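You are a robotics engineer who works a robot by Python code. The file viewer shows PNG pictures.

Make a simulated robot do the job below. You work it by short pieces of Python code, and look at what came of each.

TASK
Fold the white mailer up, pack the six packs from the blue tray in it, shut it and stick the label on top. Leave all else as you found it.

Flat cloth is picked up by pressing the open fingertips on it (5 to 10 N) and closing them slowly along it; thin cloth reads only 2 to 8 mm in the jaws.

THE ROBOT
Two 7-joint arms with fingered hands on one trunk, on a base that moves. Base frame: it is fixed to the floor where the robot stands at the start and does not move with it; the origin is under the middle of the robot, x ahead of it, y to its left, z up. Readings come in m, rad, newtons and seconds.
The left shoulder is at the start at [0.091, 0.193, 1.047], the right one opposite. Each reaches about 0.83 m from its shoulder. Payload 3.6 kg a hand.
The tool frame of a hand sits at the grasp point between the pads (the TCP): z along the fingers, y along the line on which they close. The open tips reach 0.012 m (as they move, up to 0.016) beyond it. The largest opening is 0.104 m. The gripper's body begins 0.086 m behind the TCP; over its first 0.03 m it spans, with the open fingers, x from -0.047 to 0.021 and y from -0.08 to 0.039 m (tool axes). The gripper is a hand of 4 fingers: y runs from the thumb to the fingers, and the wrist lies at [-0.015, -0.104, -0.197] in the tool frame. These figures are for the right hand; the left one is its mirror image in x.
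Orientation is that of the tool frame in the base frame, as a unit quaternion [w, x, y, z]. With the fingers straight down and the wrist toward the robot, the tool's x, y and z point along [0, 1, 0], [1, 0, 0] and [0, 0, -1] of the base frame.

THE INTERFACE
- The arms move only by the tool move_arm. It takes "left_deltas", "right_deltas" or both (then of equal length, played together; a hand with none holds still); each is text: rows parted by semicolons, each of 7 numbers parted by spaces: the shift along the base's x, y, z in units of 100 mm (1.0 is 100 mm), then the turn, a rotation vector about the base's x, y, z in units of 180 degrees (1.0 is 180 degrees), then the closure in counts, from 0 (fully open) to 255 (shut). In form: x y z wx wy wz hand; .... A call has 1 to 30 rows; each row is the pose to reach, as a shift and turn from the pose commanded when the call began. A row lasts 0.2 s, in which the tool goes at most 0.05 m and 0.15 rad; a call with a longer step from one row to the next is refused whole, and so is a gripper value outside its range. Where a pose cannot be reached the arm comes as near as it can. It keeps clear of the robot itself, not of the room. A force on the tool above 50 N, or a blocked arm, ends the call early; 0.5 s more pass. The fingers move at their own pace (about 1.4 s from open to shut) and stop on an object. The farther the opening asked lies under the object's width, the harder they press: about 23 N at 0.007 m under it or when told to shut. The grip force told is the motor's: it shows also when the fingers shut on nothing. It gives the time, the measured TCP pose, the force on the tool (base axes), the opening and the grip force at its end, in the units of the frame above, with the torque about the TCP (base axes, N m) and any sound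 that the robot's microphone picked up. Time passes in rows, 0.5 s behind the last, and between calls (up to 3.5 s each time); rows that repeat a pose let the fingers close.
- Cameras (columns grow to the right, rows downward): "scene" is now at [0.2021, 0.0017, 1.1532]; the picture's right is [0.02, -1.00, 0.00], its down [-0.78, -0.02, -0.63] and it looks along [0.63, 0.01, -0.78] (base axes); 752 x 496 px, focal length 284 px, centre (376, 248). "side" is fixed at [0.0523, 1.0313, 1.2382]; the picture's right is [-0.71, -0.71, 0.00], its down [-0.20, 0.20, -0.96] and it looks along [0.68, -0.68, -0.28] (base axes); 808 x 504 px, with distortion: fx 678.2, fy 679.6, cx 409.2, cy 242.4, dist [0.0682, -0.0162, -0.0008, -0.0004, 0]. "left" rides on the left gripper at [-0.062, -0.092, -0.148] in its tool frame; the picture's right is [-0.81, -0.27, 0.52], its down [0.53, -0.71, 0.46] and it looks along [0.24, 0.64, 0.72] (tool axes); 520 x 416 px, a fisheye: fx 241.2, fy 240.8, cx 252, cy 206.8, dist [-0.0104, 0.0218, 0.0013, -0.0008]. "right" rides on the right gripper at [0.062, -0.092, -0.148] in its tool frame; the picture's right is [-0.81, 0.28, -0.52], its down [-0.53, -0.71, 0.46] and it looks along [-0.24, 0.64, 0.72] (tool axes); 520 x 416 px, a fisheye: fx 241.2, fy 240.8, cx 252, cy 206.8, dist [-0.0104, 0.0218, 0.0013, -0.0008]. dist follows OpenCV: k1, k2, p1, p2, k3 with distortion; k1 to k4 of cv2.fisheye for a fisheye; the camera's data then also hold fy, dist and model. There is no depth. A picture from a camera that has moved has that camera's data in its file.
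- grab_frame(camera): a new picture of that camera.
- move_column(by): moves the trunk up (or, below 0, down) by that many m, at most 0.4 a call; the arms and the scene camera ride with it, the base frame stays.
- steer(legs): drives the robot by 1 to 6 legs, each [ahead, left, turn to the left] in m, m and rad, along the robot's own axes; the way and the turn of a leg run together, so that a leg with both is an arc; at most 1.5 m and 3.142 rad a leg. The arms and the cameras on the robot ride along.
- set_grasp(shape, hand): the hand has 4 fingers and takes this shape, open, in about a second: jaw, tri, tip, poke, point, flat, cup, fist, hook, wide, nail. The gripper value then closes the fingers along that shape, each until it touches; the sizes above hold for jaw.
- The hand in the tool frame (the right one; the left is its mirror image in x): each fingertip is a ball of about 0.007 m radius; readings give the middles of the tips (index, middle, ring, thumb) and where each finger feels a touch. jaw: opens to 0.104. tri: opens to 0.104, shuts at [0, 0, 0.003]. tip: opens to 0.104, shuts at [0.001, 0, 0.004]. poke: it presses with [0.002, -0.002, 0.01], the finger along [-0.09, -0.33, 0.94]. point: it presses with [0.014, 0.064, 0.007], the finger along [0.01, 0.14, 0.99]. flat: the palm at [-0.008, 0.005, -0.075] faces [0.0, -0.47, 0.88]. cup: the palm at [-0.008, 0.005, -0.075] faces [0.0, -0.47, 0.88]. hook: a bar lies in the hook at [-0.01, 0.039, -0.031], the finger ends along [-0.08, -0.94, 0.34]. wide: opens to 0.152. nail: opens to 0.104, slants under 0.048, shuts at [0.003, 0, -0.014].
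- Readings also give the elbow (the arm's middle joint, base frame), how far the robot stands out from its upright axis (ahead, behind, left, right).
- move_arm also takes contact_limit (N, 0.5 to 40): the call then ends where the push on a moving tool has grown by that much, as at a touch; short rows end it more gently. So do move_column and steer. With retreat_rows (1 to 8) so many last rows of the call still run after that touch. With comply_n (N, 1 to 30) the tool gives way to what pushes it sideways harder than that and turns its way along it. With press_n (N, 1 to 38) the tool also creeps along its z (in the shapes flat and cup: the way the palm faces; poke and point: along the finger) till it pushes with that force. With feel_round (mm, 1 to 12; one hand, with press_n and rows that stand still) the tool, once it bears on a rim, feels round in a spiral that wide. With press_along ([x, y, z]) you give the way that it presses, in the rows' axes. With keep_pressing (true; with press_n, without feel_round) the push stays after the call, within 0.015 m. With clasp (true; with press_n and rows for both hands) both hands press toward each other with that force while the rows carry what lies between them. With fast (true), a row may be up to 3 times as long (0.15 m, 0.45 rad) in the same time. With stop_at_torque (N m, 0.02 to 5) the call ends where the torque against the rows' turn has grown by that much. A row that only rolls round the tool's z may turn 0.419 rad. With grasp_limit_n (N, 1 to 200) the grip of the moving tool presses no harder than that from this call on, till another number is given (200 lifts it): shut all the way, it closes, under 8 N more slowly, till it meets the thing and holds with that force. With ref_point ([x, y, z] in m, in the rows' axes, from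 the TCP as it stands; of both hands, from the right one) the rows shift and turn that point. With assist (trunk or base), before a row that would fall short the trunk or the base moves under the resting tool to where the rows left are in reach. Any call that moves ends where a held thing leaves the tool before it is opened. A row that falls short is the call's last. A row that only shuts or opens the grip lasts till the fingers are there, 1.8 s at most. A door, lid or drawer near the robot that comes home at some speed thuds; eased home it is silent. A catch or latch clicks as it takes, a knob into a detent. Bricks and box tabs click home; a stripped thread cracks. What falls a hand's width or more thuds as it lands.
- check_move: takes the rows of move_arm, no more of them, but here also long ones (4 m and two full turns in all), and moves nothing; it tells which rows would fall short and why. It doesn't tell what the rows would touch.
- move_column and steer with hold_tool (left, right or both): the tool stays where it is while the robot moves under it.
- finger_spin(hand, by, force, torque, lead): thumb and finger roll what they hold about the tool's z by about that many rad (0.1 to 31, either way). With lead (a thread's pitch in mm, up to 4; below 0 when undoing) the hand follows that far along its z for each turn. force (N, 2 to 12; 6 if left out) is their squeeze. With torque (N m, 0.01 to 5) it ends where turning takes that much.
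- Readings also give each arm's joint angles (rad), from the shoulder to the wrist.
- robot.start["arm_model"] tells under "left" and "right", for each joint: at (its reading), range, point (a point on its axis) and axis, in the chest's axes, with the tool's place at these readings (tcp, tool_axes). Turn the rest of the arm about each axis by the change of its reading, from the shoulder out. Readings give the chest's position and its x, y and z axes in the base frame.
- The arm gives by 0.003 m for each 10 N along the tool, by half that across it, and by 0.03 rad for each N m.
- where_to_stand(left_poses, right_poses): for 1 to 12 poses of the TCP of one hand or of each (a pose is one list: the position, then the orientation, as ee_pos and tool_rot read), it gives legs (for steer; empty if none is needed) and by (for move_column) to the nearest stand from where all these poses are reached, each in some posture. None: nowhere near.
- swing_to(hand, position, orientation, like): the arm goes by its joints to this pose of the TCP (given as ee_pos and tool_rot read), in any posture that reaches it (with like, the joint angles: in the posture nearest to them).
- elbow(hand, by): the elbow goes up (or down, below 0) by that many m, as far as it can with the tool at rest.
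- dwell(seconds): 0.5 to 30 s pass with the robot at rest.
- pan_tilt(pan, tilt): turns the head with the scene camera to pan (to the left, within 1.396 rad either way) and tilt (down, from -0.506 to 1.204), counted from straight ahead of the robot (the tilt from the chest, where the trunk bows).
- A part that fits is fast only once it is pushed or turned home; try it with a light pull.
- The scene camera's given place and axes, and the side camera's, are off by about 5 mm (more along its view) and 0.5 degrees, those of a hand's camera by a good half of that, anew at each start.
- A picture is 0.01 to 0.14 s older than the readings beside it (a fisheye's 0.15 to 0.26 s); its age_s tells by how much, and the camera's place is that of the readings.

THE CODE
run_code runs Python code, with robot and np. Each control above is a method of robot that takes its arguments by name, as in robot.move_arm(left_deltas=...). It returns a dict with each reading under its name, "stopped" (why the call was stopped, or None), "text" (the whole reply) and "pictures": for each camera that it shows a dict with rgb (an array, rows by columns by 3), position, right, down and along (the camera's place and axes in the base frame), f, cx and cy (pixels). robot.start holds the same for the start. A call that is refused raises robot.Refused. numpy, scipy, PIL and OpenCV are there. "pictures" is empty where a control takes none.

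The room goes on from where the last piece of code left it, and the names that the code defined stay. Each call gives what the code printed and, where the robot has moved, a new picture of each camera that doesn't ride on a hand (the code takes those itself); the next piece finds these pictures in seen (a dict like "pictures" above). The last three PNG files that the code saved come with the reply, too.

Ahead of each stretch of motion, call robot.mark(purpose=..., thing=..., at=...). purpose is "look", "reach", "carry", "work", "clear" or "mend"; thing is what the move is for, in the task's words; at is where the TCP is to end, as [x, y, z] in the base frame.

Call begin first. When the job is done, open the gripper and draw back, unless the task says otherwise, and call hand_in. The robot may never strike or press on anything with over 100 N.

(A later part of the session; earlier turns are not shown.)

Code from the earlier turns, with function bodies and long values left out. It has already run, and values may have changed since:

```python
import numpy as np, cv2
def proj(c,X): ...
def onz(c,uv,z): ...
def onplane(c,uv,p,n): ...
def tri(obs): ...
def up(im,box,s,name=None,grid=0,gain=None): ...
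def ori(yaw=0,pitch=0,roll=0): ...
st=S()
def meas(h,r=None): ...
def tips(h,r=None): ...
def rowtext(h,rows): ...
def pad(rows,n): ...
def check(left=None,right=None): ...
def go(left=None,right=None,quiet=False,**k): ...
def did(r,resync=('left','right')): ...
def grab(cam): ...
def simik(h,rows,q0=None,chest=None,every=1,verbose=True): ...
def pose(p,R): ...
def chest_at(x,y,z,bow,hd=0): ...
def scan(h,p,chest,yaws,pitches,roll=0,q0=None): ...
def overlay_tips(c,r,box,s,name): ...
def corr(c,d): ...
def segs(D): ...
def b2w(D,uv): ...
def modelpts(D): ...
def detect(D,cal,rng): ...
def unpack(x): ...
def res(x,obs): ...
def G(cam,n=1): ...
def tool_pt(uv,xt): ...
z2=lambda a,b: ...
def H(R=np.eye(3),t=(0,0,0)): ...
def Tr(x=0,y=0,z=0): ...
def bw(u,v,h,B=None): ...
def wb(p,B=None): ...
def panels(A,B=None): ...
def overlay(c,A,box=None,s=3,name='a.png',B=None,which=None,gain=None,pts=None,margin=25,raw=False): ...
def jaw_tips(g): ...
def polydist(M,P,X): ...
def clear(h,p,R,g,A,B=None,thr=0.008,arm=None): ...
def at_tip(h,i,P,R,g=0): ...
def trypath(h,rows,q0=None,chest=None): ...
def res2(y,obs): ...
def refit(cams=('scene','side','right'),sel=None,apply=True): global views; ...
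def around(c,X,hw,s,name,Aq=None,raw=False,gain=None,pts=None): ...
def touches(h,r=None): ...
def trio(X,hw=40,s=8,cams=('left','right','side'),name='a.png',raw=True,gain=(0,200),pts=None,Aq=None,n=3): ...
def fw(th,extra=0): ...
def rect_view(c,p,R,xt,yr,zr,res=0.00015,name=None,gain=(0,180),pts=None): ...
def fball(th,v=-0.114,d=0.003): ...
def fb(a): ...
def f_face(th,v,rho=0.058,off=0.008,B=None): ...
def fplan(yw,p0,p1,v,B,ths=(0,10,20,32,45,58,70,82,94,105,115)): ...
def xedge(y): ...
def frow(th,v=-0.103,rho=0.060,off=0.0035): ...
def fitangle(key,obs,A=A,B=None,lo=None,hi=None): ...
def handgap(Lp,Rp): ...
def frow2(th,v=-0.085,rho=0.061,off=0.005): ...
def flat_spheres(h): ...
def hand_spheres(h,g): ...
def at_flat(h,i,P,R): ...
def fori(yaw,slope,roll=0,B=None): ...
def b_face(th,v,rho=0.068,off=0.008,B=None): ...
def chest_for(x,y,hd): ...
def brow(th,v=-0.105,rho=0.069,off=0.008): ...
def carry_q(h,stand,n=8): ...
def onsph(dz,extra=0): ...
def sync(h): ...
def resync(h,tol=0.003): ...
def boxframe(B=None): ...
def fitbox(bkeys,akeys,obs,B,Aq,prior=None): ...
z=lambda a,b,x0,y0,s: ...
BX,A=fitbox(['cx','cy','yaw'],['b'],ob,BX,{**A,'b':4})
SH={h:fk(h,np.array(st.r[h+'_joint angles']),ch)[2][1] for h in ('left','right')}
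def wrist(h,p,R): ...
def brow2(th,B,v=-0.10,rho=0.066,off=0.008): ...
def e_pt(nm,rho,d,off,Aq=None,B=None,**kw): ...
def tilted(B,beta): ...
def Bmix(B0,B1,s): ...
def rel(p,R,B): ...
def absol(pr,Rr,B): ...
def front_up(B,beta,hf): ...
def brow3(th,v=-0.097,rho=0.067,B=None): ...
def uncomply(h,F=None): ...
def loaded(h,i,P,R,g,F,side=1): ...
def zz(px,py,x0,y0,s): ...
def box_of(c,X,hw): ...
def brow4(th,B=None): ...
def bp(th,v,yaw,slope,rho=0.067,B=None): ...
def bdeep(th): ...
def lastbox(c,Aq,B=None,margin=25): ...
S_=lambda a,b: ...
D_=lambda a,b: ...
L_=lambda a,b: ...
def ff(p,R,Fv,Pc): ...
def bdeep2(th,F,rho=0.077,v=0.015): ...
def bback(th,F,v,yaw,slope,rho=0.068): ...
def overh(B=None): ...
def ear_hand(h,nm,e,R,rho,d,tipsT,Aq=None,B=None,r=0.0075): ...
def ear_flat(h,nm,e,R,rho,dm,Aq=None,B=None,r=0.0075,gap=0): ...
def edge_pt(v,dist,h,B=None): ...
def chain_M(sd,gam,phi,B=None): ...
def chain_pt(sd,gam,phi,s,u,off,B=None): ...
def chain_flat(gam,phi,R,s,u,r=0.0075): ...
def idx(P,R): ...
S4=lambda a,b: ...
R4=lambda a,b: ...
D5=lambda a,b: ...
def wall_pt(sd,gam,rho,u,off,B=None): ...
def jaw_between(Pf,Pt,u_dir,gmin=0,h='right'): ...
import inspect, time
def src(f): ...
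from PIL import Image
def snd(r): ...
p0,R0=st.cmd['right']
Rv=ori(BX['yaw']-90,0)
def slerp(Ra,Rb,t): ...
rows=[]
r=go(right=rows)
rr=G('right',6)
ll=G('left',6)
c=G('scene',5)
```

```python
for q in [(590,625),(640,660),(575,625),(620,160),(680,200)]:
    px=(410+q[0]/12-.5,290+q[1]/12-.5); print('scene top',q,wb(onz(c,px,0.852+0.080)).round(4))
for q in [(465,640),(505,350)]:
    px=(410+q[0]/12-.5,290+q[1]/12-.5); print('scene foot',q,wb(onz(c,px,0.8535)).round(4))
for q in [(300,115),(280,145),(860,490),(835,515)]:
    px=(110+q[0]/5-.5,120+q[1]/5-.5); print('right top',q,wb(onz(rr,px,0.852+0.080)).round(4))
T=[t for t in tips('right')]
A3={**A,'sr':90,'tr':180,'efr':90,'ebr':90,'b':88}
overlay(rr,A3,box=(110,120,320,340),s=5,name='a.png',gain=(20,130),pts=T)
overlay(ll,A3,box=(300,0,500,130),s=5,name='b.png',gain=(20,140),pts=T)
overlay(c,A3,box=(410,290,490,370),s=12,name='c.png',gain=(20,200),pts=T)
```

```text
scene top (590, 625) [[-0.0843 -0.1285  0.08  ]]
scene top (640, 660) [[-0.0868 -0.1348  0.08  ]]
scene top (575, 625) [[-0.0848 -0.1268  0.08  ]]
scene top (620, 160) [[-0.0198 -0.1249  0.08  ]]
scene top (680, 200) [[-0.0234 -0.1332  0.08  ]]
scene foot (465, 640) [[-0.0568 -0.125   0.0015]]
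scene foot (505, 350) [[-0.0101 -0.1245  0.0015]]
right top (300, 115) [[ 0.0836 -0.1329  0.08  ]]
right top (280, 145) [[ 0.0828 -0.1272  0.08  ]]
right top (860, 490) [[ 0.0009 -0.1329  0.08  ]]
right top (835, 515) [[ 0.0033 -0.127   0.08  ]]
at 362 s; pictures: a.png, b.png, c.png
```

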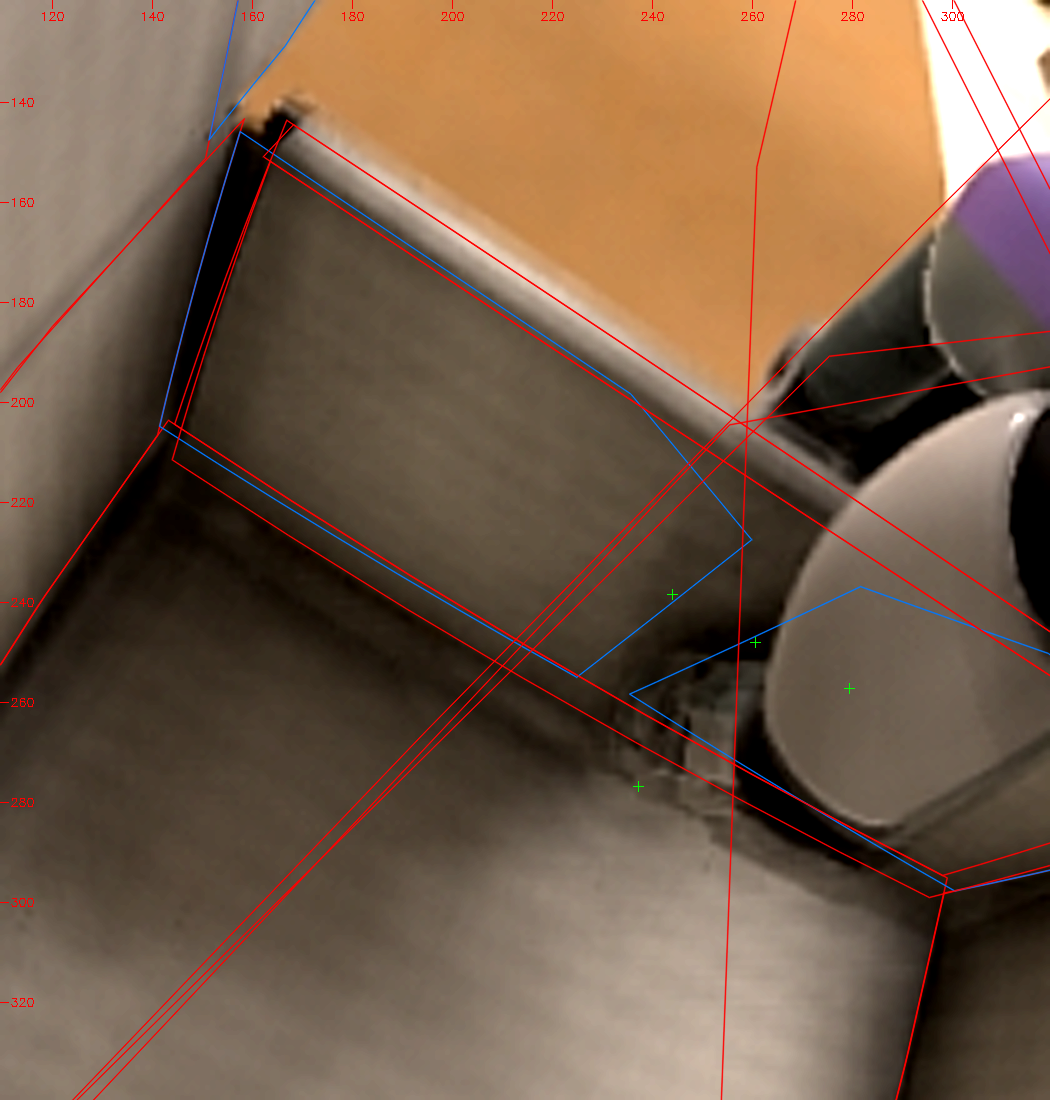

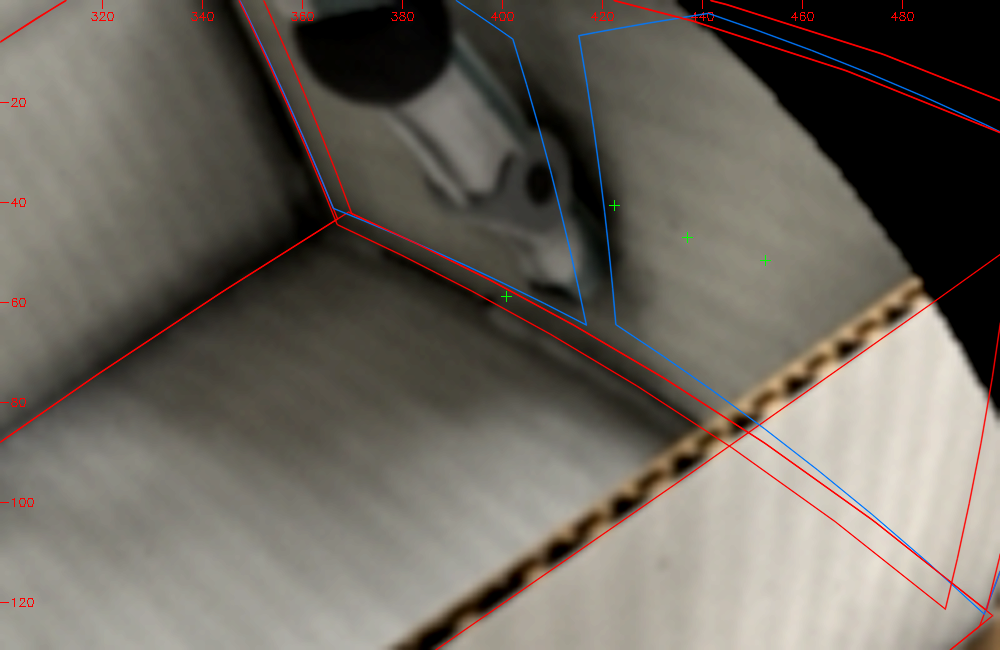

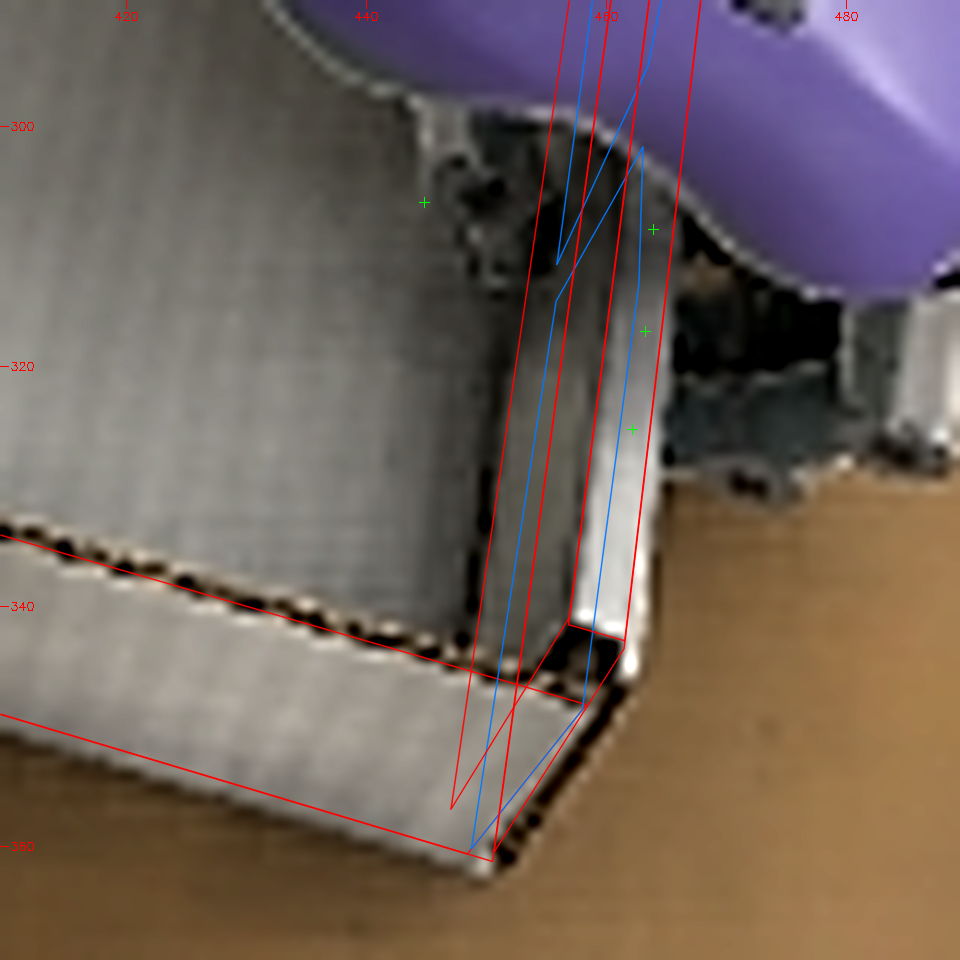

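```python
r=robot.dwell(seconds=0.5); st.r=r
print(r['text'][:200]); snd(r)
print([l for l in r['text'].split('\n') if l.startswith('right')])
print([wb(t).round(4) for t in tips('right')])
```

```text
time: 364.1
left_ee_pos: [0.5529, 0.1881, 0.8656]
left_tool_rot: [-0.039, 0.727, 0.685, 0.025]
left_contact_force: [-1.7, 0.2, 30.6]
left_mean force: [-2.02, -0.05, 32.0]
left_still pressing with: 31

  SOUND: []
['right_ee_pos: [0.5965, -0.0283, 0.8835]', 'right_tool_rot: [0.001, 0.999, -0.051, 0.001]', 'right_contact_force: [-0.9, 3.0, 0.9]', 'right_mean force: [-0.34, 3.1, 0.15]', 'right_wrist_torque: [0.04, -0.05, 0.08]', 'right_width: 0.0109', 'right_gripper_force: 23.4', 'right_shape: jaw', 'right_fingertips: [[0.0053, 0.0099, 0.0033], [-0.0121, 0.0109, 0.0015], [-0.0273, 0.0114, -0.0009], [0.0001, -0.0096, 0.002]]', 'right_touch: [[0.0051, 0.0054, 0.0023], [-0.0115, 0.0066, 0.002], [-0.0272, 0.0054, -0.0001], [0.0009, -0.0038, 0.0022]]', 'right_joint angles: [1.845, 0.422, -1.897, 1.868, -1.677, 1.883, 0.197]', 'right_elbow: [0.5881, -0.1937, 1.179]']
[array([ 0.0013, -0.139 ,  0.0282]), array([-0.0161, -0.1401,  0.03  ]), array([-0.0313, -0.1407,  0.0324]), array([-0.0041, -0.1196,  0.0295])]
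at 364 s; pictures: scene, side
```

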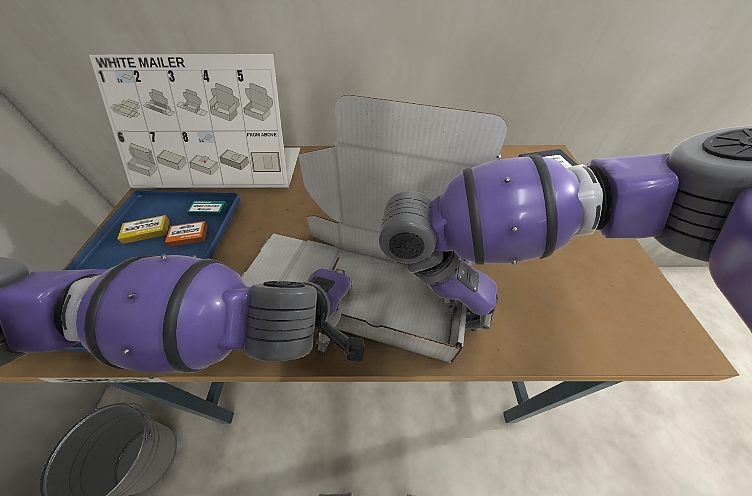

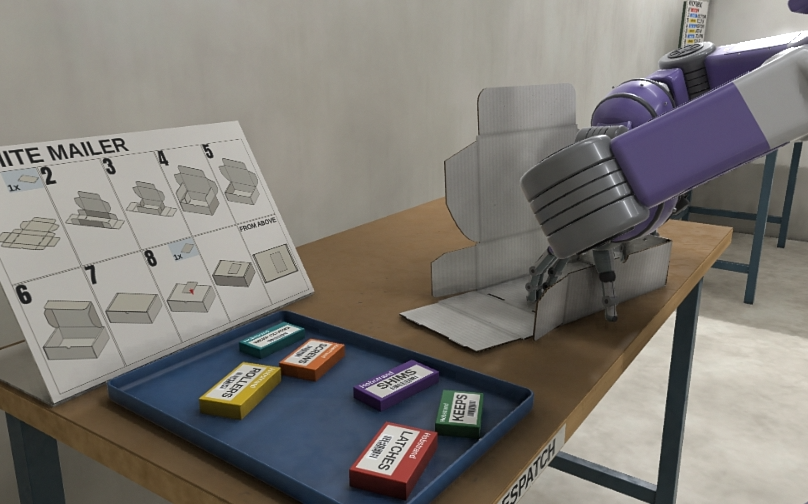

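```python
robot.mark(purpose='work', thing='tabs of the right side wall', at=[float(x) for x in bw(-0.005,-0.1297,0.02)])
rows=[(bw(-0.005,-0.1297,h),Rv,255) for h in [0.031,0.029,0.026,0.023,0.020,0.017,0.015,0.015,0.015]]
r=go(right=rows,grasp_limit_n=12); snd(r)
print([wb(t).round(4) for t in tips('right')])
rr=G('right',4); ll=G('left',4)
T=[t for t in tips('right')]
overlay(rr,A3,box=(110,120,320,340),s=5,name='a.png',gain=(20,130),pts=T,raw=True)
overlay(ll,A3,box=(300,0,500,130),s=5,name='b.png',gain=(20,140),pts=T,raw=True)
```

```text
t 367.5 stopped: None
  right p [ 0.5957 -0.0291  0.8727] F [-1.4, 2.0, 8.1] T [0.02, -0.03, 0.02] w 0.0106 gf 12.5 q [1.916, 0.377, -2.026, 1.845, -1.63, 1.766, 0.202]
  extra {'left_mean force': [-1.75, -0.2, 30.92], 'left_still pressing with': 31, 'left_touch': [None, [0.0066, 0.0622, 0.0107], None, None], 'right_mean force': [0.14, 1.34, 8.02], 'right_touch': [[0.0054, 0.005, 0.0033], [-0.012, 0.0053, 0.004], [-0.0274, 0.0051, -0.0023], [-0.0006, -0.0032, 0.0019]], "right joints allow a turn about the tool's z of": [3.142, -1.92], 'heard': 'click, click'}
  SOUND: ['heard: click, click']
[array([ 0.0003, -0.1394,  0.0176]), array([-0.0162, -0.1406,  0.018 ]), array([-0.0314, -0.141 ,  0.0231]), array([-0.0038, -0.1201,  0.0193])]
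at 372 s; pictures: scene, side, a.png, b.png
```

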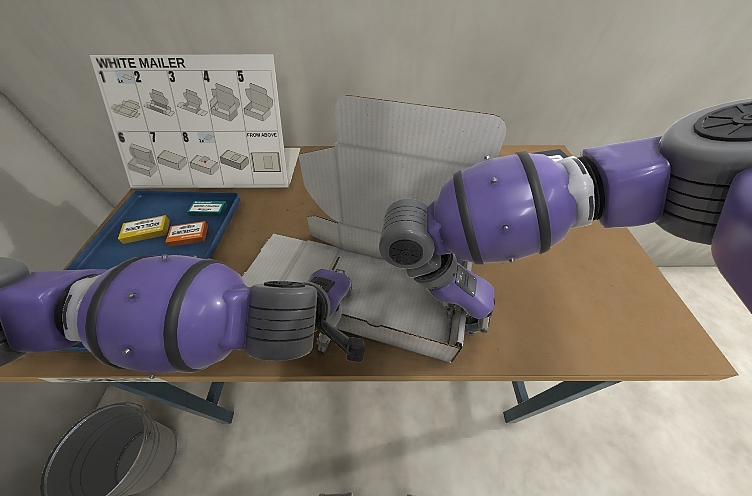

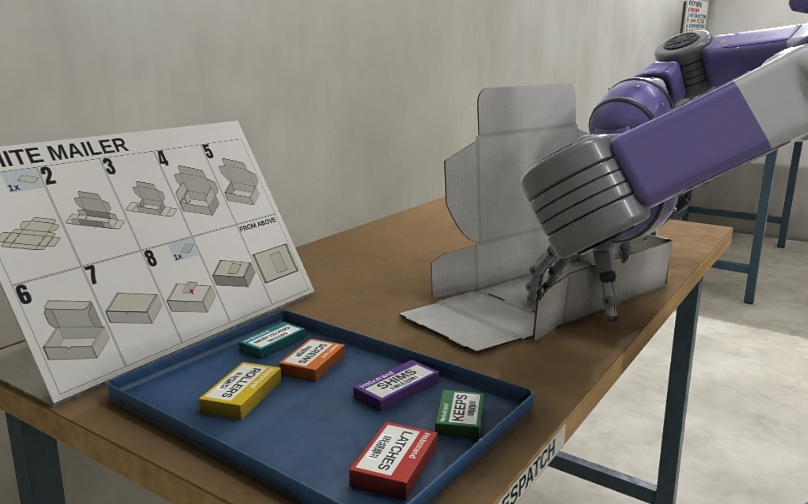

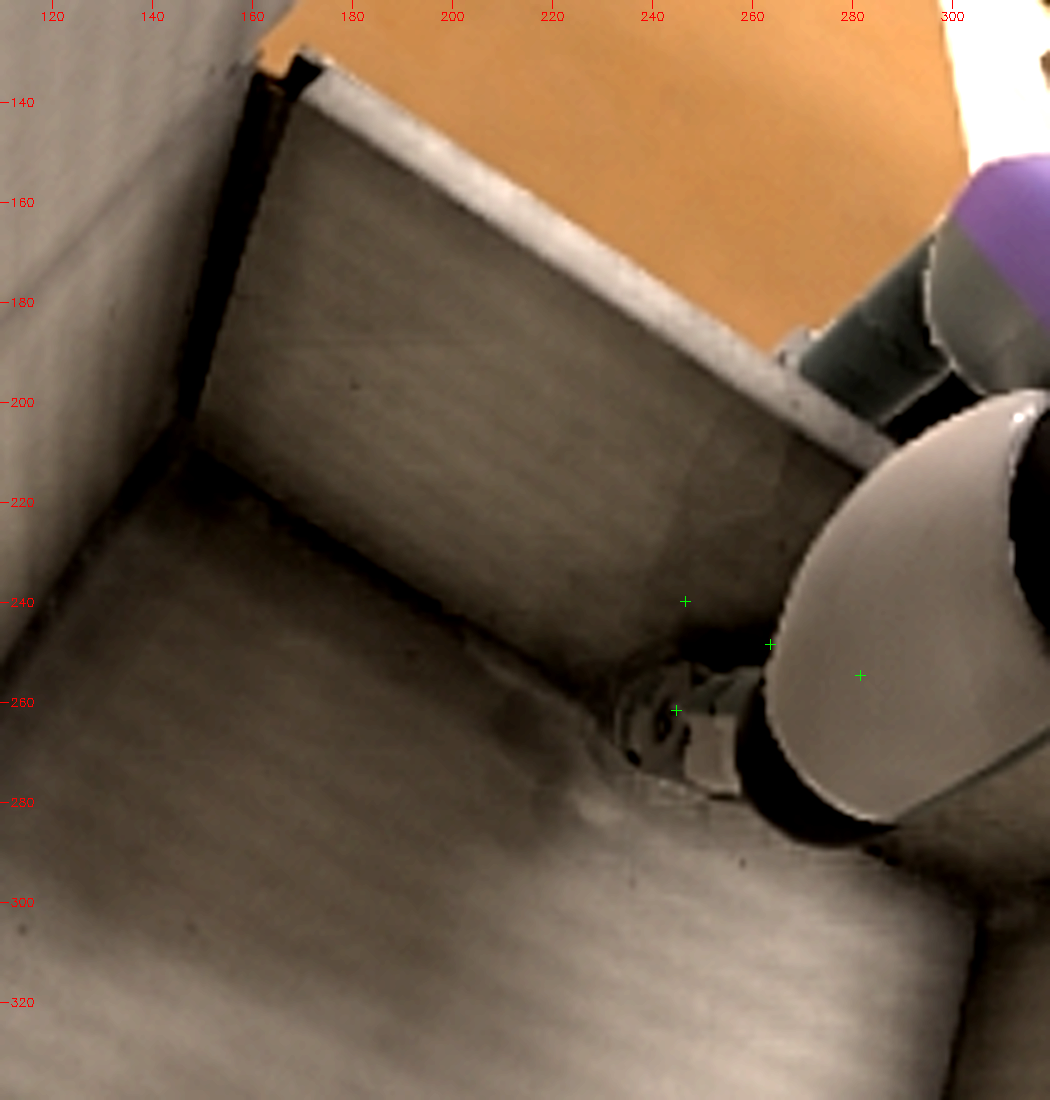

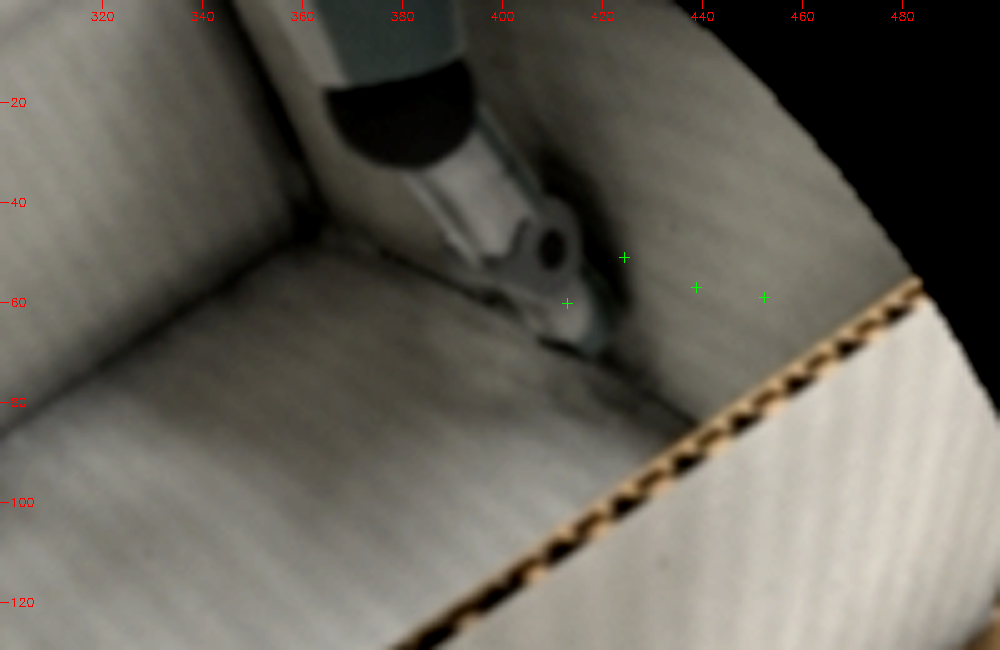

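```python
A.update({'sr':90,'tr':180,'efr':90,'ebr':90,'b':87})
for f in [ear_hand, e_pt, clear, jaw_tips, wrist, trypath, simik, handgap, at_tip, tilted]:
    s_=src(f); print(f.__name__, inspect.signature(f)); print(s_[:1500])
```

```text
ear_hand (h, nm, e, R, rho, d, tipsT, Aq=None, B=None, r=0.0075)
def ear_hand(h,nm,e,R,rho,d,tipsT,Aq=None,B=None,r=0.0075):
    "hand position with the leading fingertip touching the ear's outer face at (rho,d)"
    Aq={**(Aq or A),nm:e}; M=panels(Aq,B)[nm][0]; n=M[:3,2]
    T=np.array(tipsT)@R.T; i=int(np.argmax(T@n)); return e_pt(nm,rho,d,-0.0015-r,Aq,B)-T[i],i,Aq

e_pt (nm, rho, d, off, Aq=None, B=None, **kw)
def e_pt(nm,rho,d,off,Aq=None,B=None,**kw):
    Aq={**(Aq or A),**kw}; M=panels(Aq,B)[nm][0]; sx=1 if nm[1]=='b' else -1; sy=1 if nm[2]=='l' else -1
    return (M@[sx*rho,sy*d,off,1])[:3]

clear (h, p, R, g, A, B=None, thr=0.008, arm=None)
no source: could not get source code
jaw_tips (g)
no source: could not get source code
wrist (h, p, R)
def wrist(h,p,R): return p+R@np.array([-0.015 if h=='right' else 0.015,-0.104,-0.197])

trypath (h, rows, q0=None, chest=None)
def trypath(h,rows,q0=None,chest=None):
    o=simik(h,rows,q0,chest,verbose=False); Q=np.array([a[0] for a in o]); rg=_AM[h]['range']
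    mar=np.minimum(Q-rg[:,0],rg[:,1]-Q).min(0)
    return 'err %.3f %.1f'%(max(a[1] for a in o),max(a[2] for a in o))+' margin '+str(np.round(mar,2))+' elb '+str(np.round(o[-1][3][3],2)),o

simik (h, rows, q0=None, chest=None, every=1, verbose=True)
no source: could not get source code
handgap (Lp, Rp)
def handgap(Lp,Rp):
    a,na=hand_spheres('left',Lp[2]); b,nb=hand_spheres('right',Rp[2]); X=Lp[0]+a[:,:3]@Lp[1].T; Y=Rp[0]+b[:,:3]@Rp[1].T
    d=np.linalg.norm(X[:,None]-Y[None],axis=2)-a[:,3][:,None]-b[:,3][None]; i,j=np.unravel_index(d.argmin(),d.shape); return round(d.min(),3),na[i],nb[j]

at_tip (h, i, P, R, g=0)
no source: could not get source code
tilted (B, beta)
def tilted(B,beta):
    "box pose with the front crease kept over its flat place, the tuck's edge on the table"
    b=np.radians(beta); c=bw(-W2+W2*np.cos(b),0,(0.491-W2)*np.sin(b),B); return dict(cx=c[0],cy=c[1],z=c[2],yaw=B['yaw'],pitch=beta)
at 372 s; pictures: none, as the robot has not moved
```

```python
for g in (0,128,255):
    a,na=hand_spheres('left',g)
    print(g)
    last=None
    for x,n in zip(a,na):
        if n in('middle','thumb') or (g==0 and n not in ('index','ring')): print('  ',n,np.round(x,3))
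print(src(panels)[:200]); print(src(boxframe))
c=G('scene',3); s=G('side',3)
overlay(c,A,name='a.png',s=3); overlay(s,A,name='b.png',s=3)
```

```text
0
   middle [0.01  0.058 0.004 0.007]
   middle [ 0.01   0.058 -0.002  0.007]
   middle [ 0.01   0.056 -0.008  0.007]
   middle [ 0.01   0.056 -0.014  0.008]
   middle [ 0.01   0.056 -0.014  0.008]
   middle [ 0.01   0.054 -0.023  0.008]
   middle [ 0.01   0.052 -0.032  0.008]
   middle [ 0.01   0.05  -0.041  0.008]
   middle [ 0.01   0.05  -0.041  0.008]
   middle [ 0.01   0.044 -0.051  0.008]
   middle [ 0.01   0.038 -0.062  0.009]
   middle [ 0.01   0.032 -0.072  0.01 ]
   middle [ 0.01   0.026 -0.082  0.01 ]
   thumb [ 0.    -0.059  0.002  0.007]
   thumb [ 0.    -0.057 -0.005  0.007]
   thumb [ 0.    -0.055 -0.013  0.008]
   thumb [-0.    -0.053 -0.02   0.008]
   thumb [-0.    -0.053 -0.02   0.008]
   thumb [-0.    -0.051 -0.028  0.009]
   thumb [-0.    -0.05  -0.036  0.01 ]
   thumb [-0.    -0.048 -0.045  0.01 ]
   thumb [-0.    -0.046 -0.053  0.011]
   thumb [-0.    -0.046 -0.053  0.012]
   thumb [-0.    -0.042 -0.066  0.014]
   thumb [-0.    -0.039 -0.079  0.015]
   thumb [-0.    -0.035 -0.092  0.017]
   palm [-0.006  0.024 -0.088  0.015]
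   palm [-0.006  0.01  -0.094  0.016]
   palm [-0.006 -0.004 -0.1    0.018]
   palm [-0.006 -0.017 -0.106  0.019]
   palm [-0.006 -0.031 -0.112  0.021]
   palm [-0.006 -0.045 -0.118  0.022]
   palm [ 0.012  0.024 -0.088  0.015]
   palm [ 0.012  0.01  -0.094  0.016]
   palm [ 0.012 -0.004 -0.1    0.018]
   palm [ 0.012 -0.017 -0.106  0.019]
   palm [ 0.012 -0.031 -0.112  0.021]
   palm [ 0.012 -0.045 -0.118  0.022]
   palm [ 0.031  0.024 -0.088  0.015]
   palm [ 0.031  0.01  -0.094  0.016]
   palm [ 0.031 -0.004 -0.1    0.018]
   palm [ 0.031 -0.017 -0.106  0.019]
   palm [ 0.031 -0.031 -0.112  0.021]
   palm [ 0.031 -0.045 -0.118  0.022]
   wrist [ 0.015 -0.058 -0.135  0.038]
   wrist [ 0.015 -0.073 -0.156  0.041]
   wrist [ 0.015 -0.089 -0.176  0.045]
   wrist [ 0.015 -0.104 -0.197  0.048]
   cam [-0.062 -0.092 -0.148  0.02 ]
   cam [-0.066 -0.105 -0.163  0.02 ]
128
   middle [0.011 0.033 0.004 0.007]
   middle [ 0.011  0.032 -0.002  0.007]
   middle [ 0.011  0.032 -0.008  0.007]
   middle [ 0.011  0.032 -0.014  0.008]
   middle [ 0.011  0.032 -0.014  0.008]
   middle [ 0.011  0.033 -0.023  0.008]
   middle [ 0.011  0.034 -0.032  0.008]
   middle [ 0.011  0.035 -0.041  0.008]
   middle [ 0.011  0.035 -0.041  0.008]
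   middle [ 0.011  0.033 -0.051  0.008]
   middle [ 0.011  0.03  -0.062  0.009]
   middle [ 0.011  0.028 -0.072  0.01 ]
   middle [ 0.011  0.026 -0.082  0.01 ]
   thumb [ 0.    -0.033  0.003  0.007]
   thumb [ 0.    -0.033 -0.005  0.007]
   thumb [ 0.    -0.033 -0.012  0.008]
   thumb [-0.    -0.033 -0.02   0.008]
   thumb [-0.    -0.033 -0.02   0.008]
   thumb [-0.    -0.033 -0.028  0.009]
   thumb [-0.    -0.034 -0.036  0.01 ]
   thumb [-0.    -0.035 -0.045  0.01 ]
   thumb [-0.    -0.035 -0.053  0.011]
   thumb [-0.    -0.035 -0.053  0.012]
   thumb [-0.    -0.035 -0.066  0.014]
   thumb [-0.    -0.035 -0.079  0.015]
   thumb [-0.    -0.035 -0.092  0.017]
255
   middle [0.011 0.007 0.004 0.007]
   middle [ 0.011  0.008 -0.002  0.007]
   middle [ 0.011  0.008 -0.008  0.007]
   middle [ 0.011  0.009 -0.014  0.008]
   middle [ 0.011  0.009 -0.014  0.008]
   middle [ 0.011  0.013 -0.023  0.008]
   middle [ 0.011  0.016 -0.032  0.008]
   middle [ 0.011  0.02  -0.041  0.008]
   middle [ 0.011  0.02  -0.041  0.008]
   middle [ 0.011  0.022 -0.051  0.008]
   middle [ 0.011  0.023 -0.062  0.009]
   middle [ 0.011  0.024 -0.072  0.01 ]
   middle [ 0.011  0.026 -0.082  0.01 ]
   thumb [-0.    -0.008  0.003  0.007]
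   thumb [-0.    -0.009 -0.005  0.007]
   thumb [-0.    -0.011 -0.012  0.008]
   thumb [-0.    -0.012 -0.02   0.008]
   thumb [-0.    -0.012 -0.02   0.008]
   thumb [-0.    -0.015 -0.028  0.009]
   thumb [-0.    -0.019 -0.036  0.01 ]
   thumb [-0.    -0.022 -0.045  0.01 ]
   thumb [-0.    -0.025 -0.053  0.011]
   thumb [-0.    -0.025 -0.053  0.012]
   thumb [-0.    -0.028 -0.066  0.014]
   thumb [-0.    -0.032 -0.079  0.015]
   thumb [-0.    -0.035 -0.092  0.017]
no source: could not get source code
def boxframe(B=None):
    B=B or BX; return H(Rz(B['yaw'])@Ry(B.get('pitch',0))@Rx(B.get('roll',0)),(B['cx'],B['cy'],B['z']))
at 377 s; pictures: a.png, b.png
```

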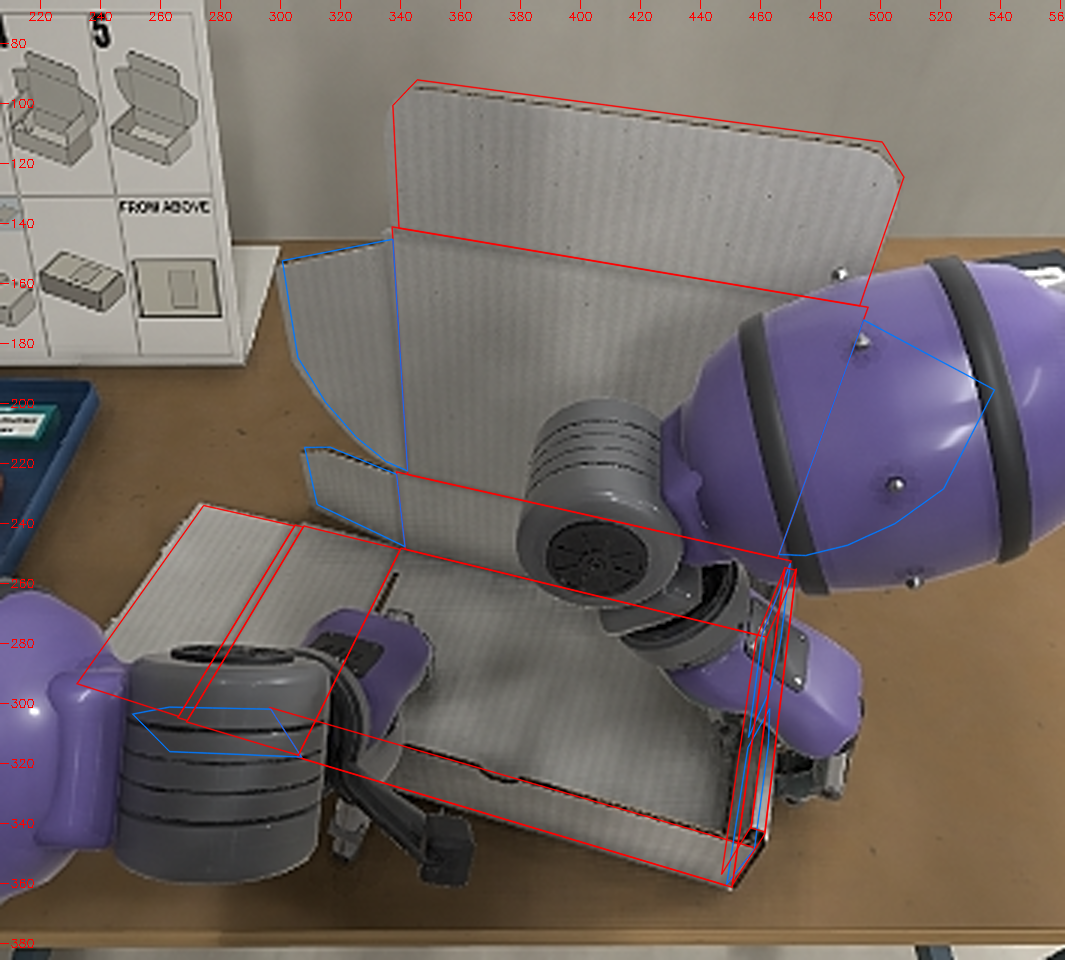

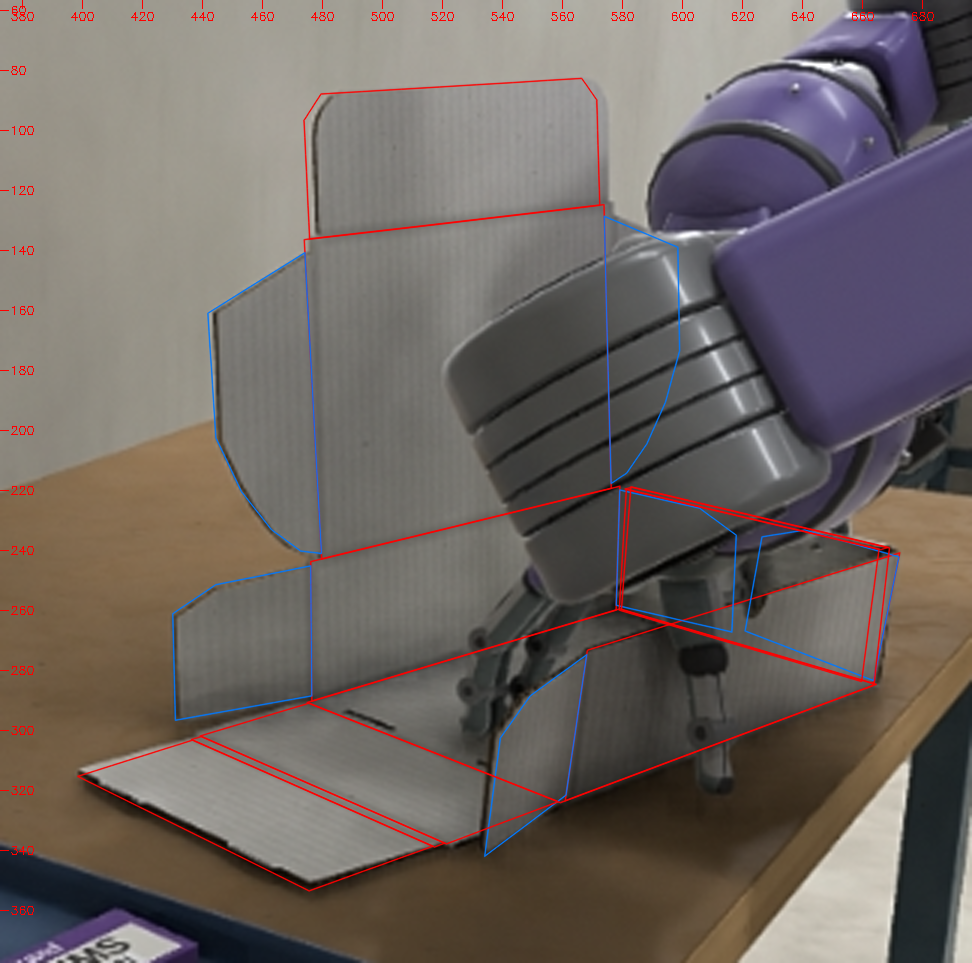

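```python
A.update({'b':88,'f':86,'lid':-3})
yb=BX['yaw']
# right: holder
Rh=ori(yb-90,4); Pth=bw(-0.012,-0.058,0.0015+0.007)
p_hold=at_tip('right',3,Pth,Rh,0); print('hold',wb(p_hold),clear('right',p_hold,Rh,0,A),[wb(p_hold+Rh@t).round(3) for t in np.array(jaw_tips(0))], wb(wrist('right',p_hold,Rh)))
def ltips(g): return np.array(jaw_tips(g))*[-1,1,1]
def ear_rows(nm,es,Rs,rho,ds,g,Aq):
    out=[]
    for e,R,d in zip(es,Rs,ds):
        p,i,Aq2=ear_hand('left',nm,e,R,rho,d,ltips(g),Aq)
        out.append((p,R,g,e,i,Aq2))
    return out
es=[-14,10,35,60,85,110,130,149]
for yaw,pit in [(-90,25),(-90,35),(-70,30),(-110,30)]:
    R=ori(yb+yaw,pit); print('==',yaw,pit)
    for nm,Aq in [('efl',A),('ebl',{**A,'efl':86})]:
        for p,R_,g,e,i,Aq2 in ear_rows(nm,es,[R]*8,0.026,[0.048]*8,255,Aq):
            print(nm,e,i,wb(p).round(3),clear('left',p,R,g,Aq2,thr=0.006),handgap((p,R,g),(p_hold,Rh,0))[0],round(np.linalg.norm(wrist('left',p,R)-SH['left']),2))
```

```text
hold [-0.0115 -0.1169  0.0146] thumb/floor:-0 index/sr:3 middle/sr:4 ring/sr:5 index/tr:3 middle/tr:4 ring/tr:5 index/ir:8 thumb/table:3 [array([-0.005, -0.175,  0.016]), array([-0.022, -0.176,  0.015]), array([-0.04 , -0.176,  0.019]), array([-0.012, -0.058,  0.008])] [-0.0265  0.0006  0.2039]
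== -90 25
efl -14 2 [-0.135  0.181  0.021] ring/efl:-5 0.168 0.44
efl 10 2 [-0.116  0.186  0.023] ring/efl:-2 0.165 0.46
efl 35 2 [-0.095  0.181  0.024] ring/efl:1 0.156 0.47
efl 60 2 [-0.078  0.169  0.025] ring/efl:0 0.142 0.47
efl 85 2 [-0.068  0.15   0.026] index/efl:3 middle/efl:1 ring/efl:0 0.124 0.47
efl 110 0 [-0.034  0.13   0.03 ] index/efl:1 0.104 0.49
efl 130 0 [-0.04   0.114  0.03 ] index/efl:0 0.091 0.48
efl 149 0 [-0.05   0.101  0.029] index/efl:0 0.081 0.46
ebl -14 0 [0.114 0.182 0.026] index/ebl:-4 thumb/ebl:-4 0.177 0.63
ebl 10 0 [0.094 0.186 0.027] index/ebl:-1 0.177 0.62
ebl 35 0 [0.073 0.182 0.027] index/ebl:0 0.171 0.6
ebl 60 0 [0.056 0.169 0.028] index/ebl:0 ring/dl:2 palm/dl:-4 0.154 0.58
ebl 85 0 [0.046 0.151 0.028] index/ebl:0 middle/ebl:2 ring/ebl:4 palm/dl:-1 0.135 0.56
ebl 110 2 [0.012 0.129 0.024] middle/ebl:5 ring/ebl:1 0.11 0.53
ebl 130 2 [0.018 0.113 0.024] ring/ebl:0 0.098 0.52
ebl 149 2 [0.028 0.1   0.024] ring/ebl:1 0.091 0.53
== -90 35
efl -14 2 [-0.135  0.181  0.02 ] ring/efl:-7 0.182 0.47
efl 10 2 [-0.116  0.185  0.021] ring/efl:-1 0.18 0.49
efl 35 2 [-0.095  0.181  0.023] ring/efl:1 0.171 0.5
efl 60 2 [-0.078  0.168  0.024] ring/efl:0 0.157 0.5
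efl 85 1 [-0.052  0.151  0.028] index/efl:2 middle/efl:0 ring/efl:1 0.139 0.51
efl 110 0 [-0.034  0.13   0.029] index/efl:1 0.12 0.51
efl 130 0 [-0.04   0.114  0.028] index/efl:0 0.107 0.5
efl 149 0 [-0.05   0.101  0.027] index/efl:0 0.097 0.49
ebl -14 0 [0.114 0.182 0.025] index/ebl:-6 thumb/ebl:-4 0.193 0.65
ebl 10 0 [0.094 0.186 0.025] index/ebl:0 0.193 0.64
ebl 35 0 [0.073 0.182 0.026] index/ebl:0 0.186 0.62
ebl 60 0 [0.056 0.169 0.027] index/ebl:0 0.17 0.6
ebl 85 0 [0.046 0.151 0.027] index/ebl:0 middle/ebl:2 ring/ebl:5 palm/dl:2 0.15 0.58
ebl 110 2 [0.012 0.128 0.023] index/efl:5 middle/ebl:5 ring/ebl:1 0.125 0.55
ebl 130 2 [0.018 0.112 0.023] ring/ebl:0 0.113 0.55
ebl 149 2 [0.028 0.1   0.023] ring/ebl:1 0.105 0.55
== -70 30
efl -14 2 [-0.136  0.171  0.021] ring/efl:-2 0.178 0.41
efl 10 2 [-0.116  0.176  0.022] ring/efl:1 0.175 0.42
efl 35 2 [-0.096  0.171  0.023] ring/efl:1 0.164 0.43
efl 60 2 [-0.079  0.159  0.025] index/efl:5 middle/efl:2 ring/efl:0 0.147 0.43
efl 85 0 [-0.038  0.152  0.029] index/efl:0 middle/efl:5 0.131 0.46
efl 110 0 [-0.037  0.131  0.029] index/efl:1 0.112 0.45
efl 130 0 [-0.043  0.115  0.029] index/efl:0 0.1 0.43
efl 149 0 [-0.053  0.103  0.028] index/efl:0 0.092 0.42
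ebl -14 3 [0.109 0.169 0.032] index/ebl:-5 thumb/ebl:-9 index/dl:0 palm/dl:-3 0.165 0.57
ebl 10 0 [0.091 0.188 0.026] index/ebl:-4 thumb/ebl:-2 0.182 0.57
ebl 35 0 [0.07  0.184 0.027] index/ebl:0 0.174 0.55
ebl 60 0 [0.053 0.171 0.027] index/ebl:0 0.157 0.53
ebl 85 0 [0.043 0.152 0.028] index/ebl:0 0.138 0.52
ebl 110 0 [0.042 0.131 0.028] index/ebl:1 middle/ebl:1 ring/ebl:2 0.12 0.51
ebl 130 2 [0.017 0.103 0.023] thumb/efl:0 middle/ebl:5 ring/ebl:0 0.093 0.48
ebl 149 2 [0.027 0.09  0.023] thumb/efl:3 ring/ebl:1 0.086 0.48
== -110 30
efl -14 2 [-0.131  0.19   0.021] middle/efl:4 ring/efl:-9 thumb/efl:4 0.169 0.5
efl 10 2 [-0.112  0.194  0.022] ring/efl:-5 0.167 0.51
efl 35 2 [-0.091  0.19   0.023] ring/efl:-0 0.159 0.53
efl 60 2 [-0.074  0.177  0.025] ring/efl:0 0.146 0.53
efl 85 2 [-0.064  0.158  0.025] ring/efl:1 0.129 0.53
efl 110 1 [-0.048  0.133  0.029] index/efl:1 middle/efl:1 ring/efl:2 0.105 0.53
efl 130 0 [-0.037  0.111  0.029] index/efl:0 0.089 0.53
efl 149 0 [-0.047  0.099  0.028] index/efl:0 0.078 0.52
ebl -14 0 [0.116 0.18  0.025] index/ebl:-1 0.186 0.69
ebl 10 0 [0.096 0.184 0.026] index/ebl:0 0.183 0.67
ebl 35 0 [0.075 0.18  0.027] index/ebl:0 0.173 0.66
ebl 60 0 [0.059 0.167 0.027] index/ebl:0 middle/ebl:3 ring/dl:-4 palm/dl:-9 0.157 0.64
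ebl 85 2 [0.017 0.158 0.024] middle/ebl:4 ring/ebl:0 0.145 0.6
ebl 110 2 [0.016 0.137 0.024] index/efl:5 ring/ebl:1 0.125 0.59
ebl 130 2 [0.022 0.121 0.023] ring/ebl:0 palm/dl:-0 0.111 0.59
ebl 149 2 [0.032 0.109 0.023] ring/ebl:1 palm/lid:4 palm/dl:-13 wrist/dl:1 0.1 0.59
at 377 s; pictures: none, as the robot has not moved
```

```python
def ear_key(nm,e,yaw,pit,g,rho,d,which,Aq,roll=0):
    R=ori(yb+yaw,pit,roll); T=ltips(g)[which]
    p,i,Aq2=ear_hand('left',nm,e,R,rho,d,T,Aq); return p,R,g,Aq2
def rep(p,R,g,Aq,tag='',h='left',other=None,B=None):
    print(tag,wb(p).round(3),round(g),'|',clear(h,p,R,g,Aq,B,thr=0.006),'|',(handgap((p,R,g),other)[0] if other and h=='left' else ''),'reach',round(np.linalg.norm(wrist(h,p,R)-SH[h]),2))
oth=(p_hold,Rh,0)
pl,Rl=meas('left'); print('now',wb(pl).round(3),[wb(t).round(3) for t in tips('left')])
KF=[]
for e,yaw,pit,g,rho,d in [(-14,-25,8,40,0.03,0.055),(10,-30,10,60,0.028,0.055),(35,-42,13,80,0.026,0.055),(60,-55,16,90,0.024,0.055),(85,-68,18,100,0.022,0.055),(110,-78,20,100,0.022,0.055),(130,-85,20,100,0.022,0.055),(149,-88,20,100,0.022,0.055)]:
    k=ear_key('efl',e,yaw,pit,g,rho,d,[3],A); KF.append(k); rep(*k,tag='efl %d'%e,other=oth)
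KB=[]; Af={**A,'efl':86}
for e,yaw,pit,g,rho,d in [(-14,-55,28,150,0.03,0.06),(10,-55,30,150,0.03,0.058),(35,-60,32,170,0.028,0.055),(60,-65,32,200,0.026,0.05),(85,-72,32,230,0.024,0.048),(110,-82,32,255,0.024,0.048),(130,-86,32,255,0.024,0.048),(149,-86,32,255,0.024,0.048)]:
    k=ear_key('ebl',e,yaw,pit,g,rho,d,[0,1,2,3] if g>220 else [0,1,2],Af); KB.append(k); rep(*k,tag='ebl %d'%e,other=oth)
```

```text
now [-0.072  0.081  0.013] [array([-0.014,  0.079,  0.01 ]), array([-0.013,  0.096,  0.008]), array([-0.014,  0.111,  0.014]), array([-0.132,  0.079,  0.013])]
efl -14 [-0.065  0.159  0.038] 40 | thumb/efl:-5 | 0.106 reach 0.3
efl 10 [-0.048  0.162  0.038] 60 | thumb/efl:-3 | 0.107 reach 0.33
efl 35 [-0.033  0.152  0.04 ] 80 | thumb/efl:0 | 0.099 reach 0.36
efl 60 [-0.023  0.133  0.041] 90 | thumb/efl:0 | 0.086 reach 0.39
efl 85 [-0.021  0.109  0.04 ] 100 | thumb/efl:1 | 0.069 reach 0.42
efl 110 [-0.026  0.084  0.041] 100 | thumb/efl:1 | 0.052 reach 0.43
efl 130 [-0.037  0.065  0.041] 100 | thumb/efl:1 | 0.04 reach 0.43
efl 149 [-0.051  0.051  0.04 ] 100 | thumb/efl:1 | 0.031 reach 0.42
ebl -14 [0.1   0.211 0.019] 150 | index/ebl:-8 middle/ebl:-1 thumb/tl:5 thumb/il:-4 thumb/table:-2 | 0.2 reach 0.54
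ebl 10 [0.076 0.213 0.019] 150 | index/ebl:-9 thumb/il:-6 thumb/table:-3 | 0.199 reach 0.53
ebl 35 [0.057 0.202 0.019] 170 | index/ebl:0 thumb/sl:1 thumb/tl:-4 thumb/il:-5 thumb/table:-2 | 0.188 reach 0.53
ebl 60 [0.047 0.181 0.021] 200 | index/ebl:0 thumb/sl:0 thumb/table:3 | 0.167 reach 0.52
ebl 85 [0.042 0.156 0.023] 230 | index/ebl:1 thumb/sl:5 | 0.146 reach 0.53
ebl 110 [0.011 0.125 0.021] 255 | index/efl:5 middle/ebl:3 ring/ebl:1 | 0.116 reach 0.52
ebl 130 [0.017 0.111 0.021] 255 | thumb/floor:6 ring/ebl:0 | 0.107 reach 0.53
ebl 149 [0.027 0.098 0.021] 255 | thumb/floor:6 ring/ebl:1 | 0.1 reach 0.53
at 377 s; pictures: none, as the robot has not moved
```

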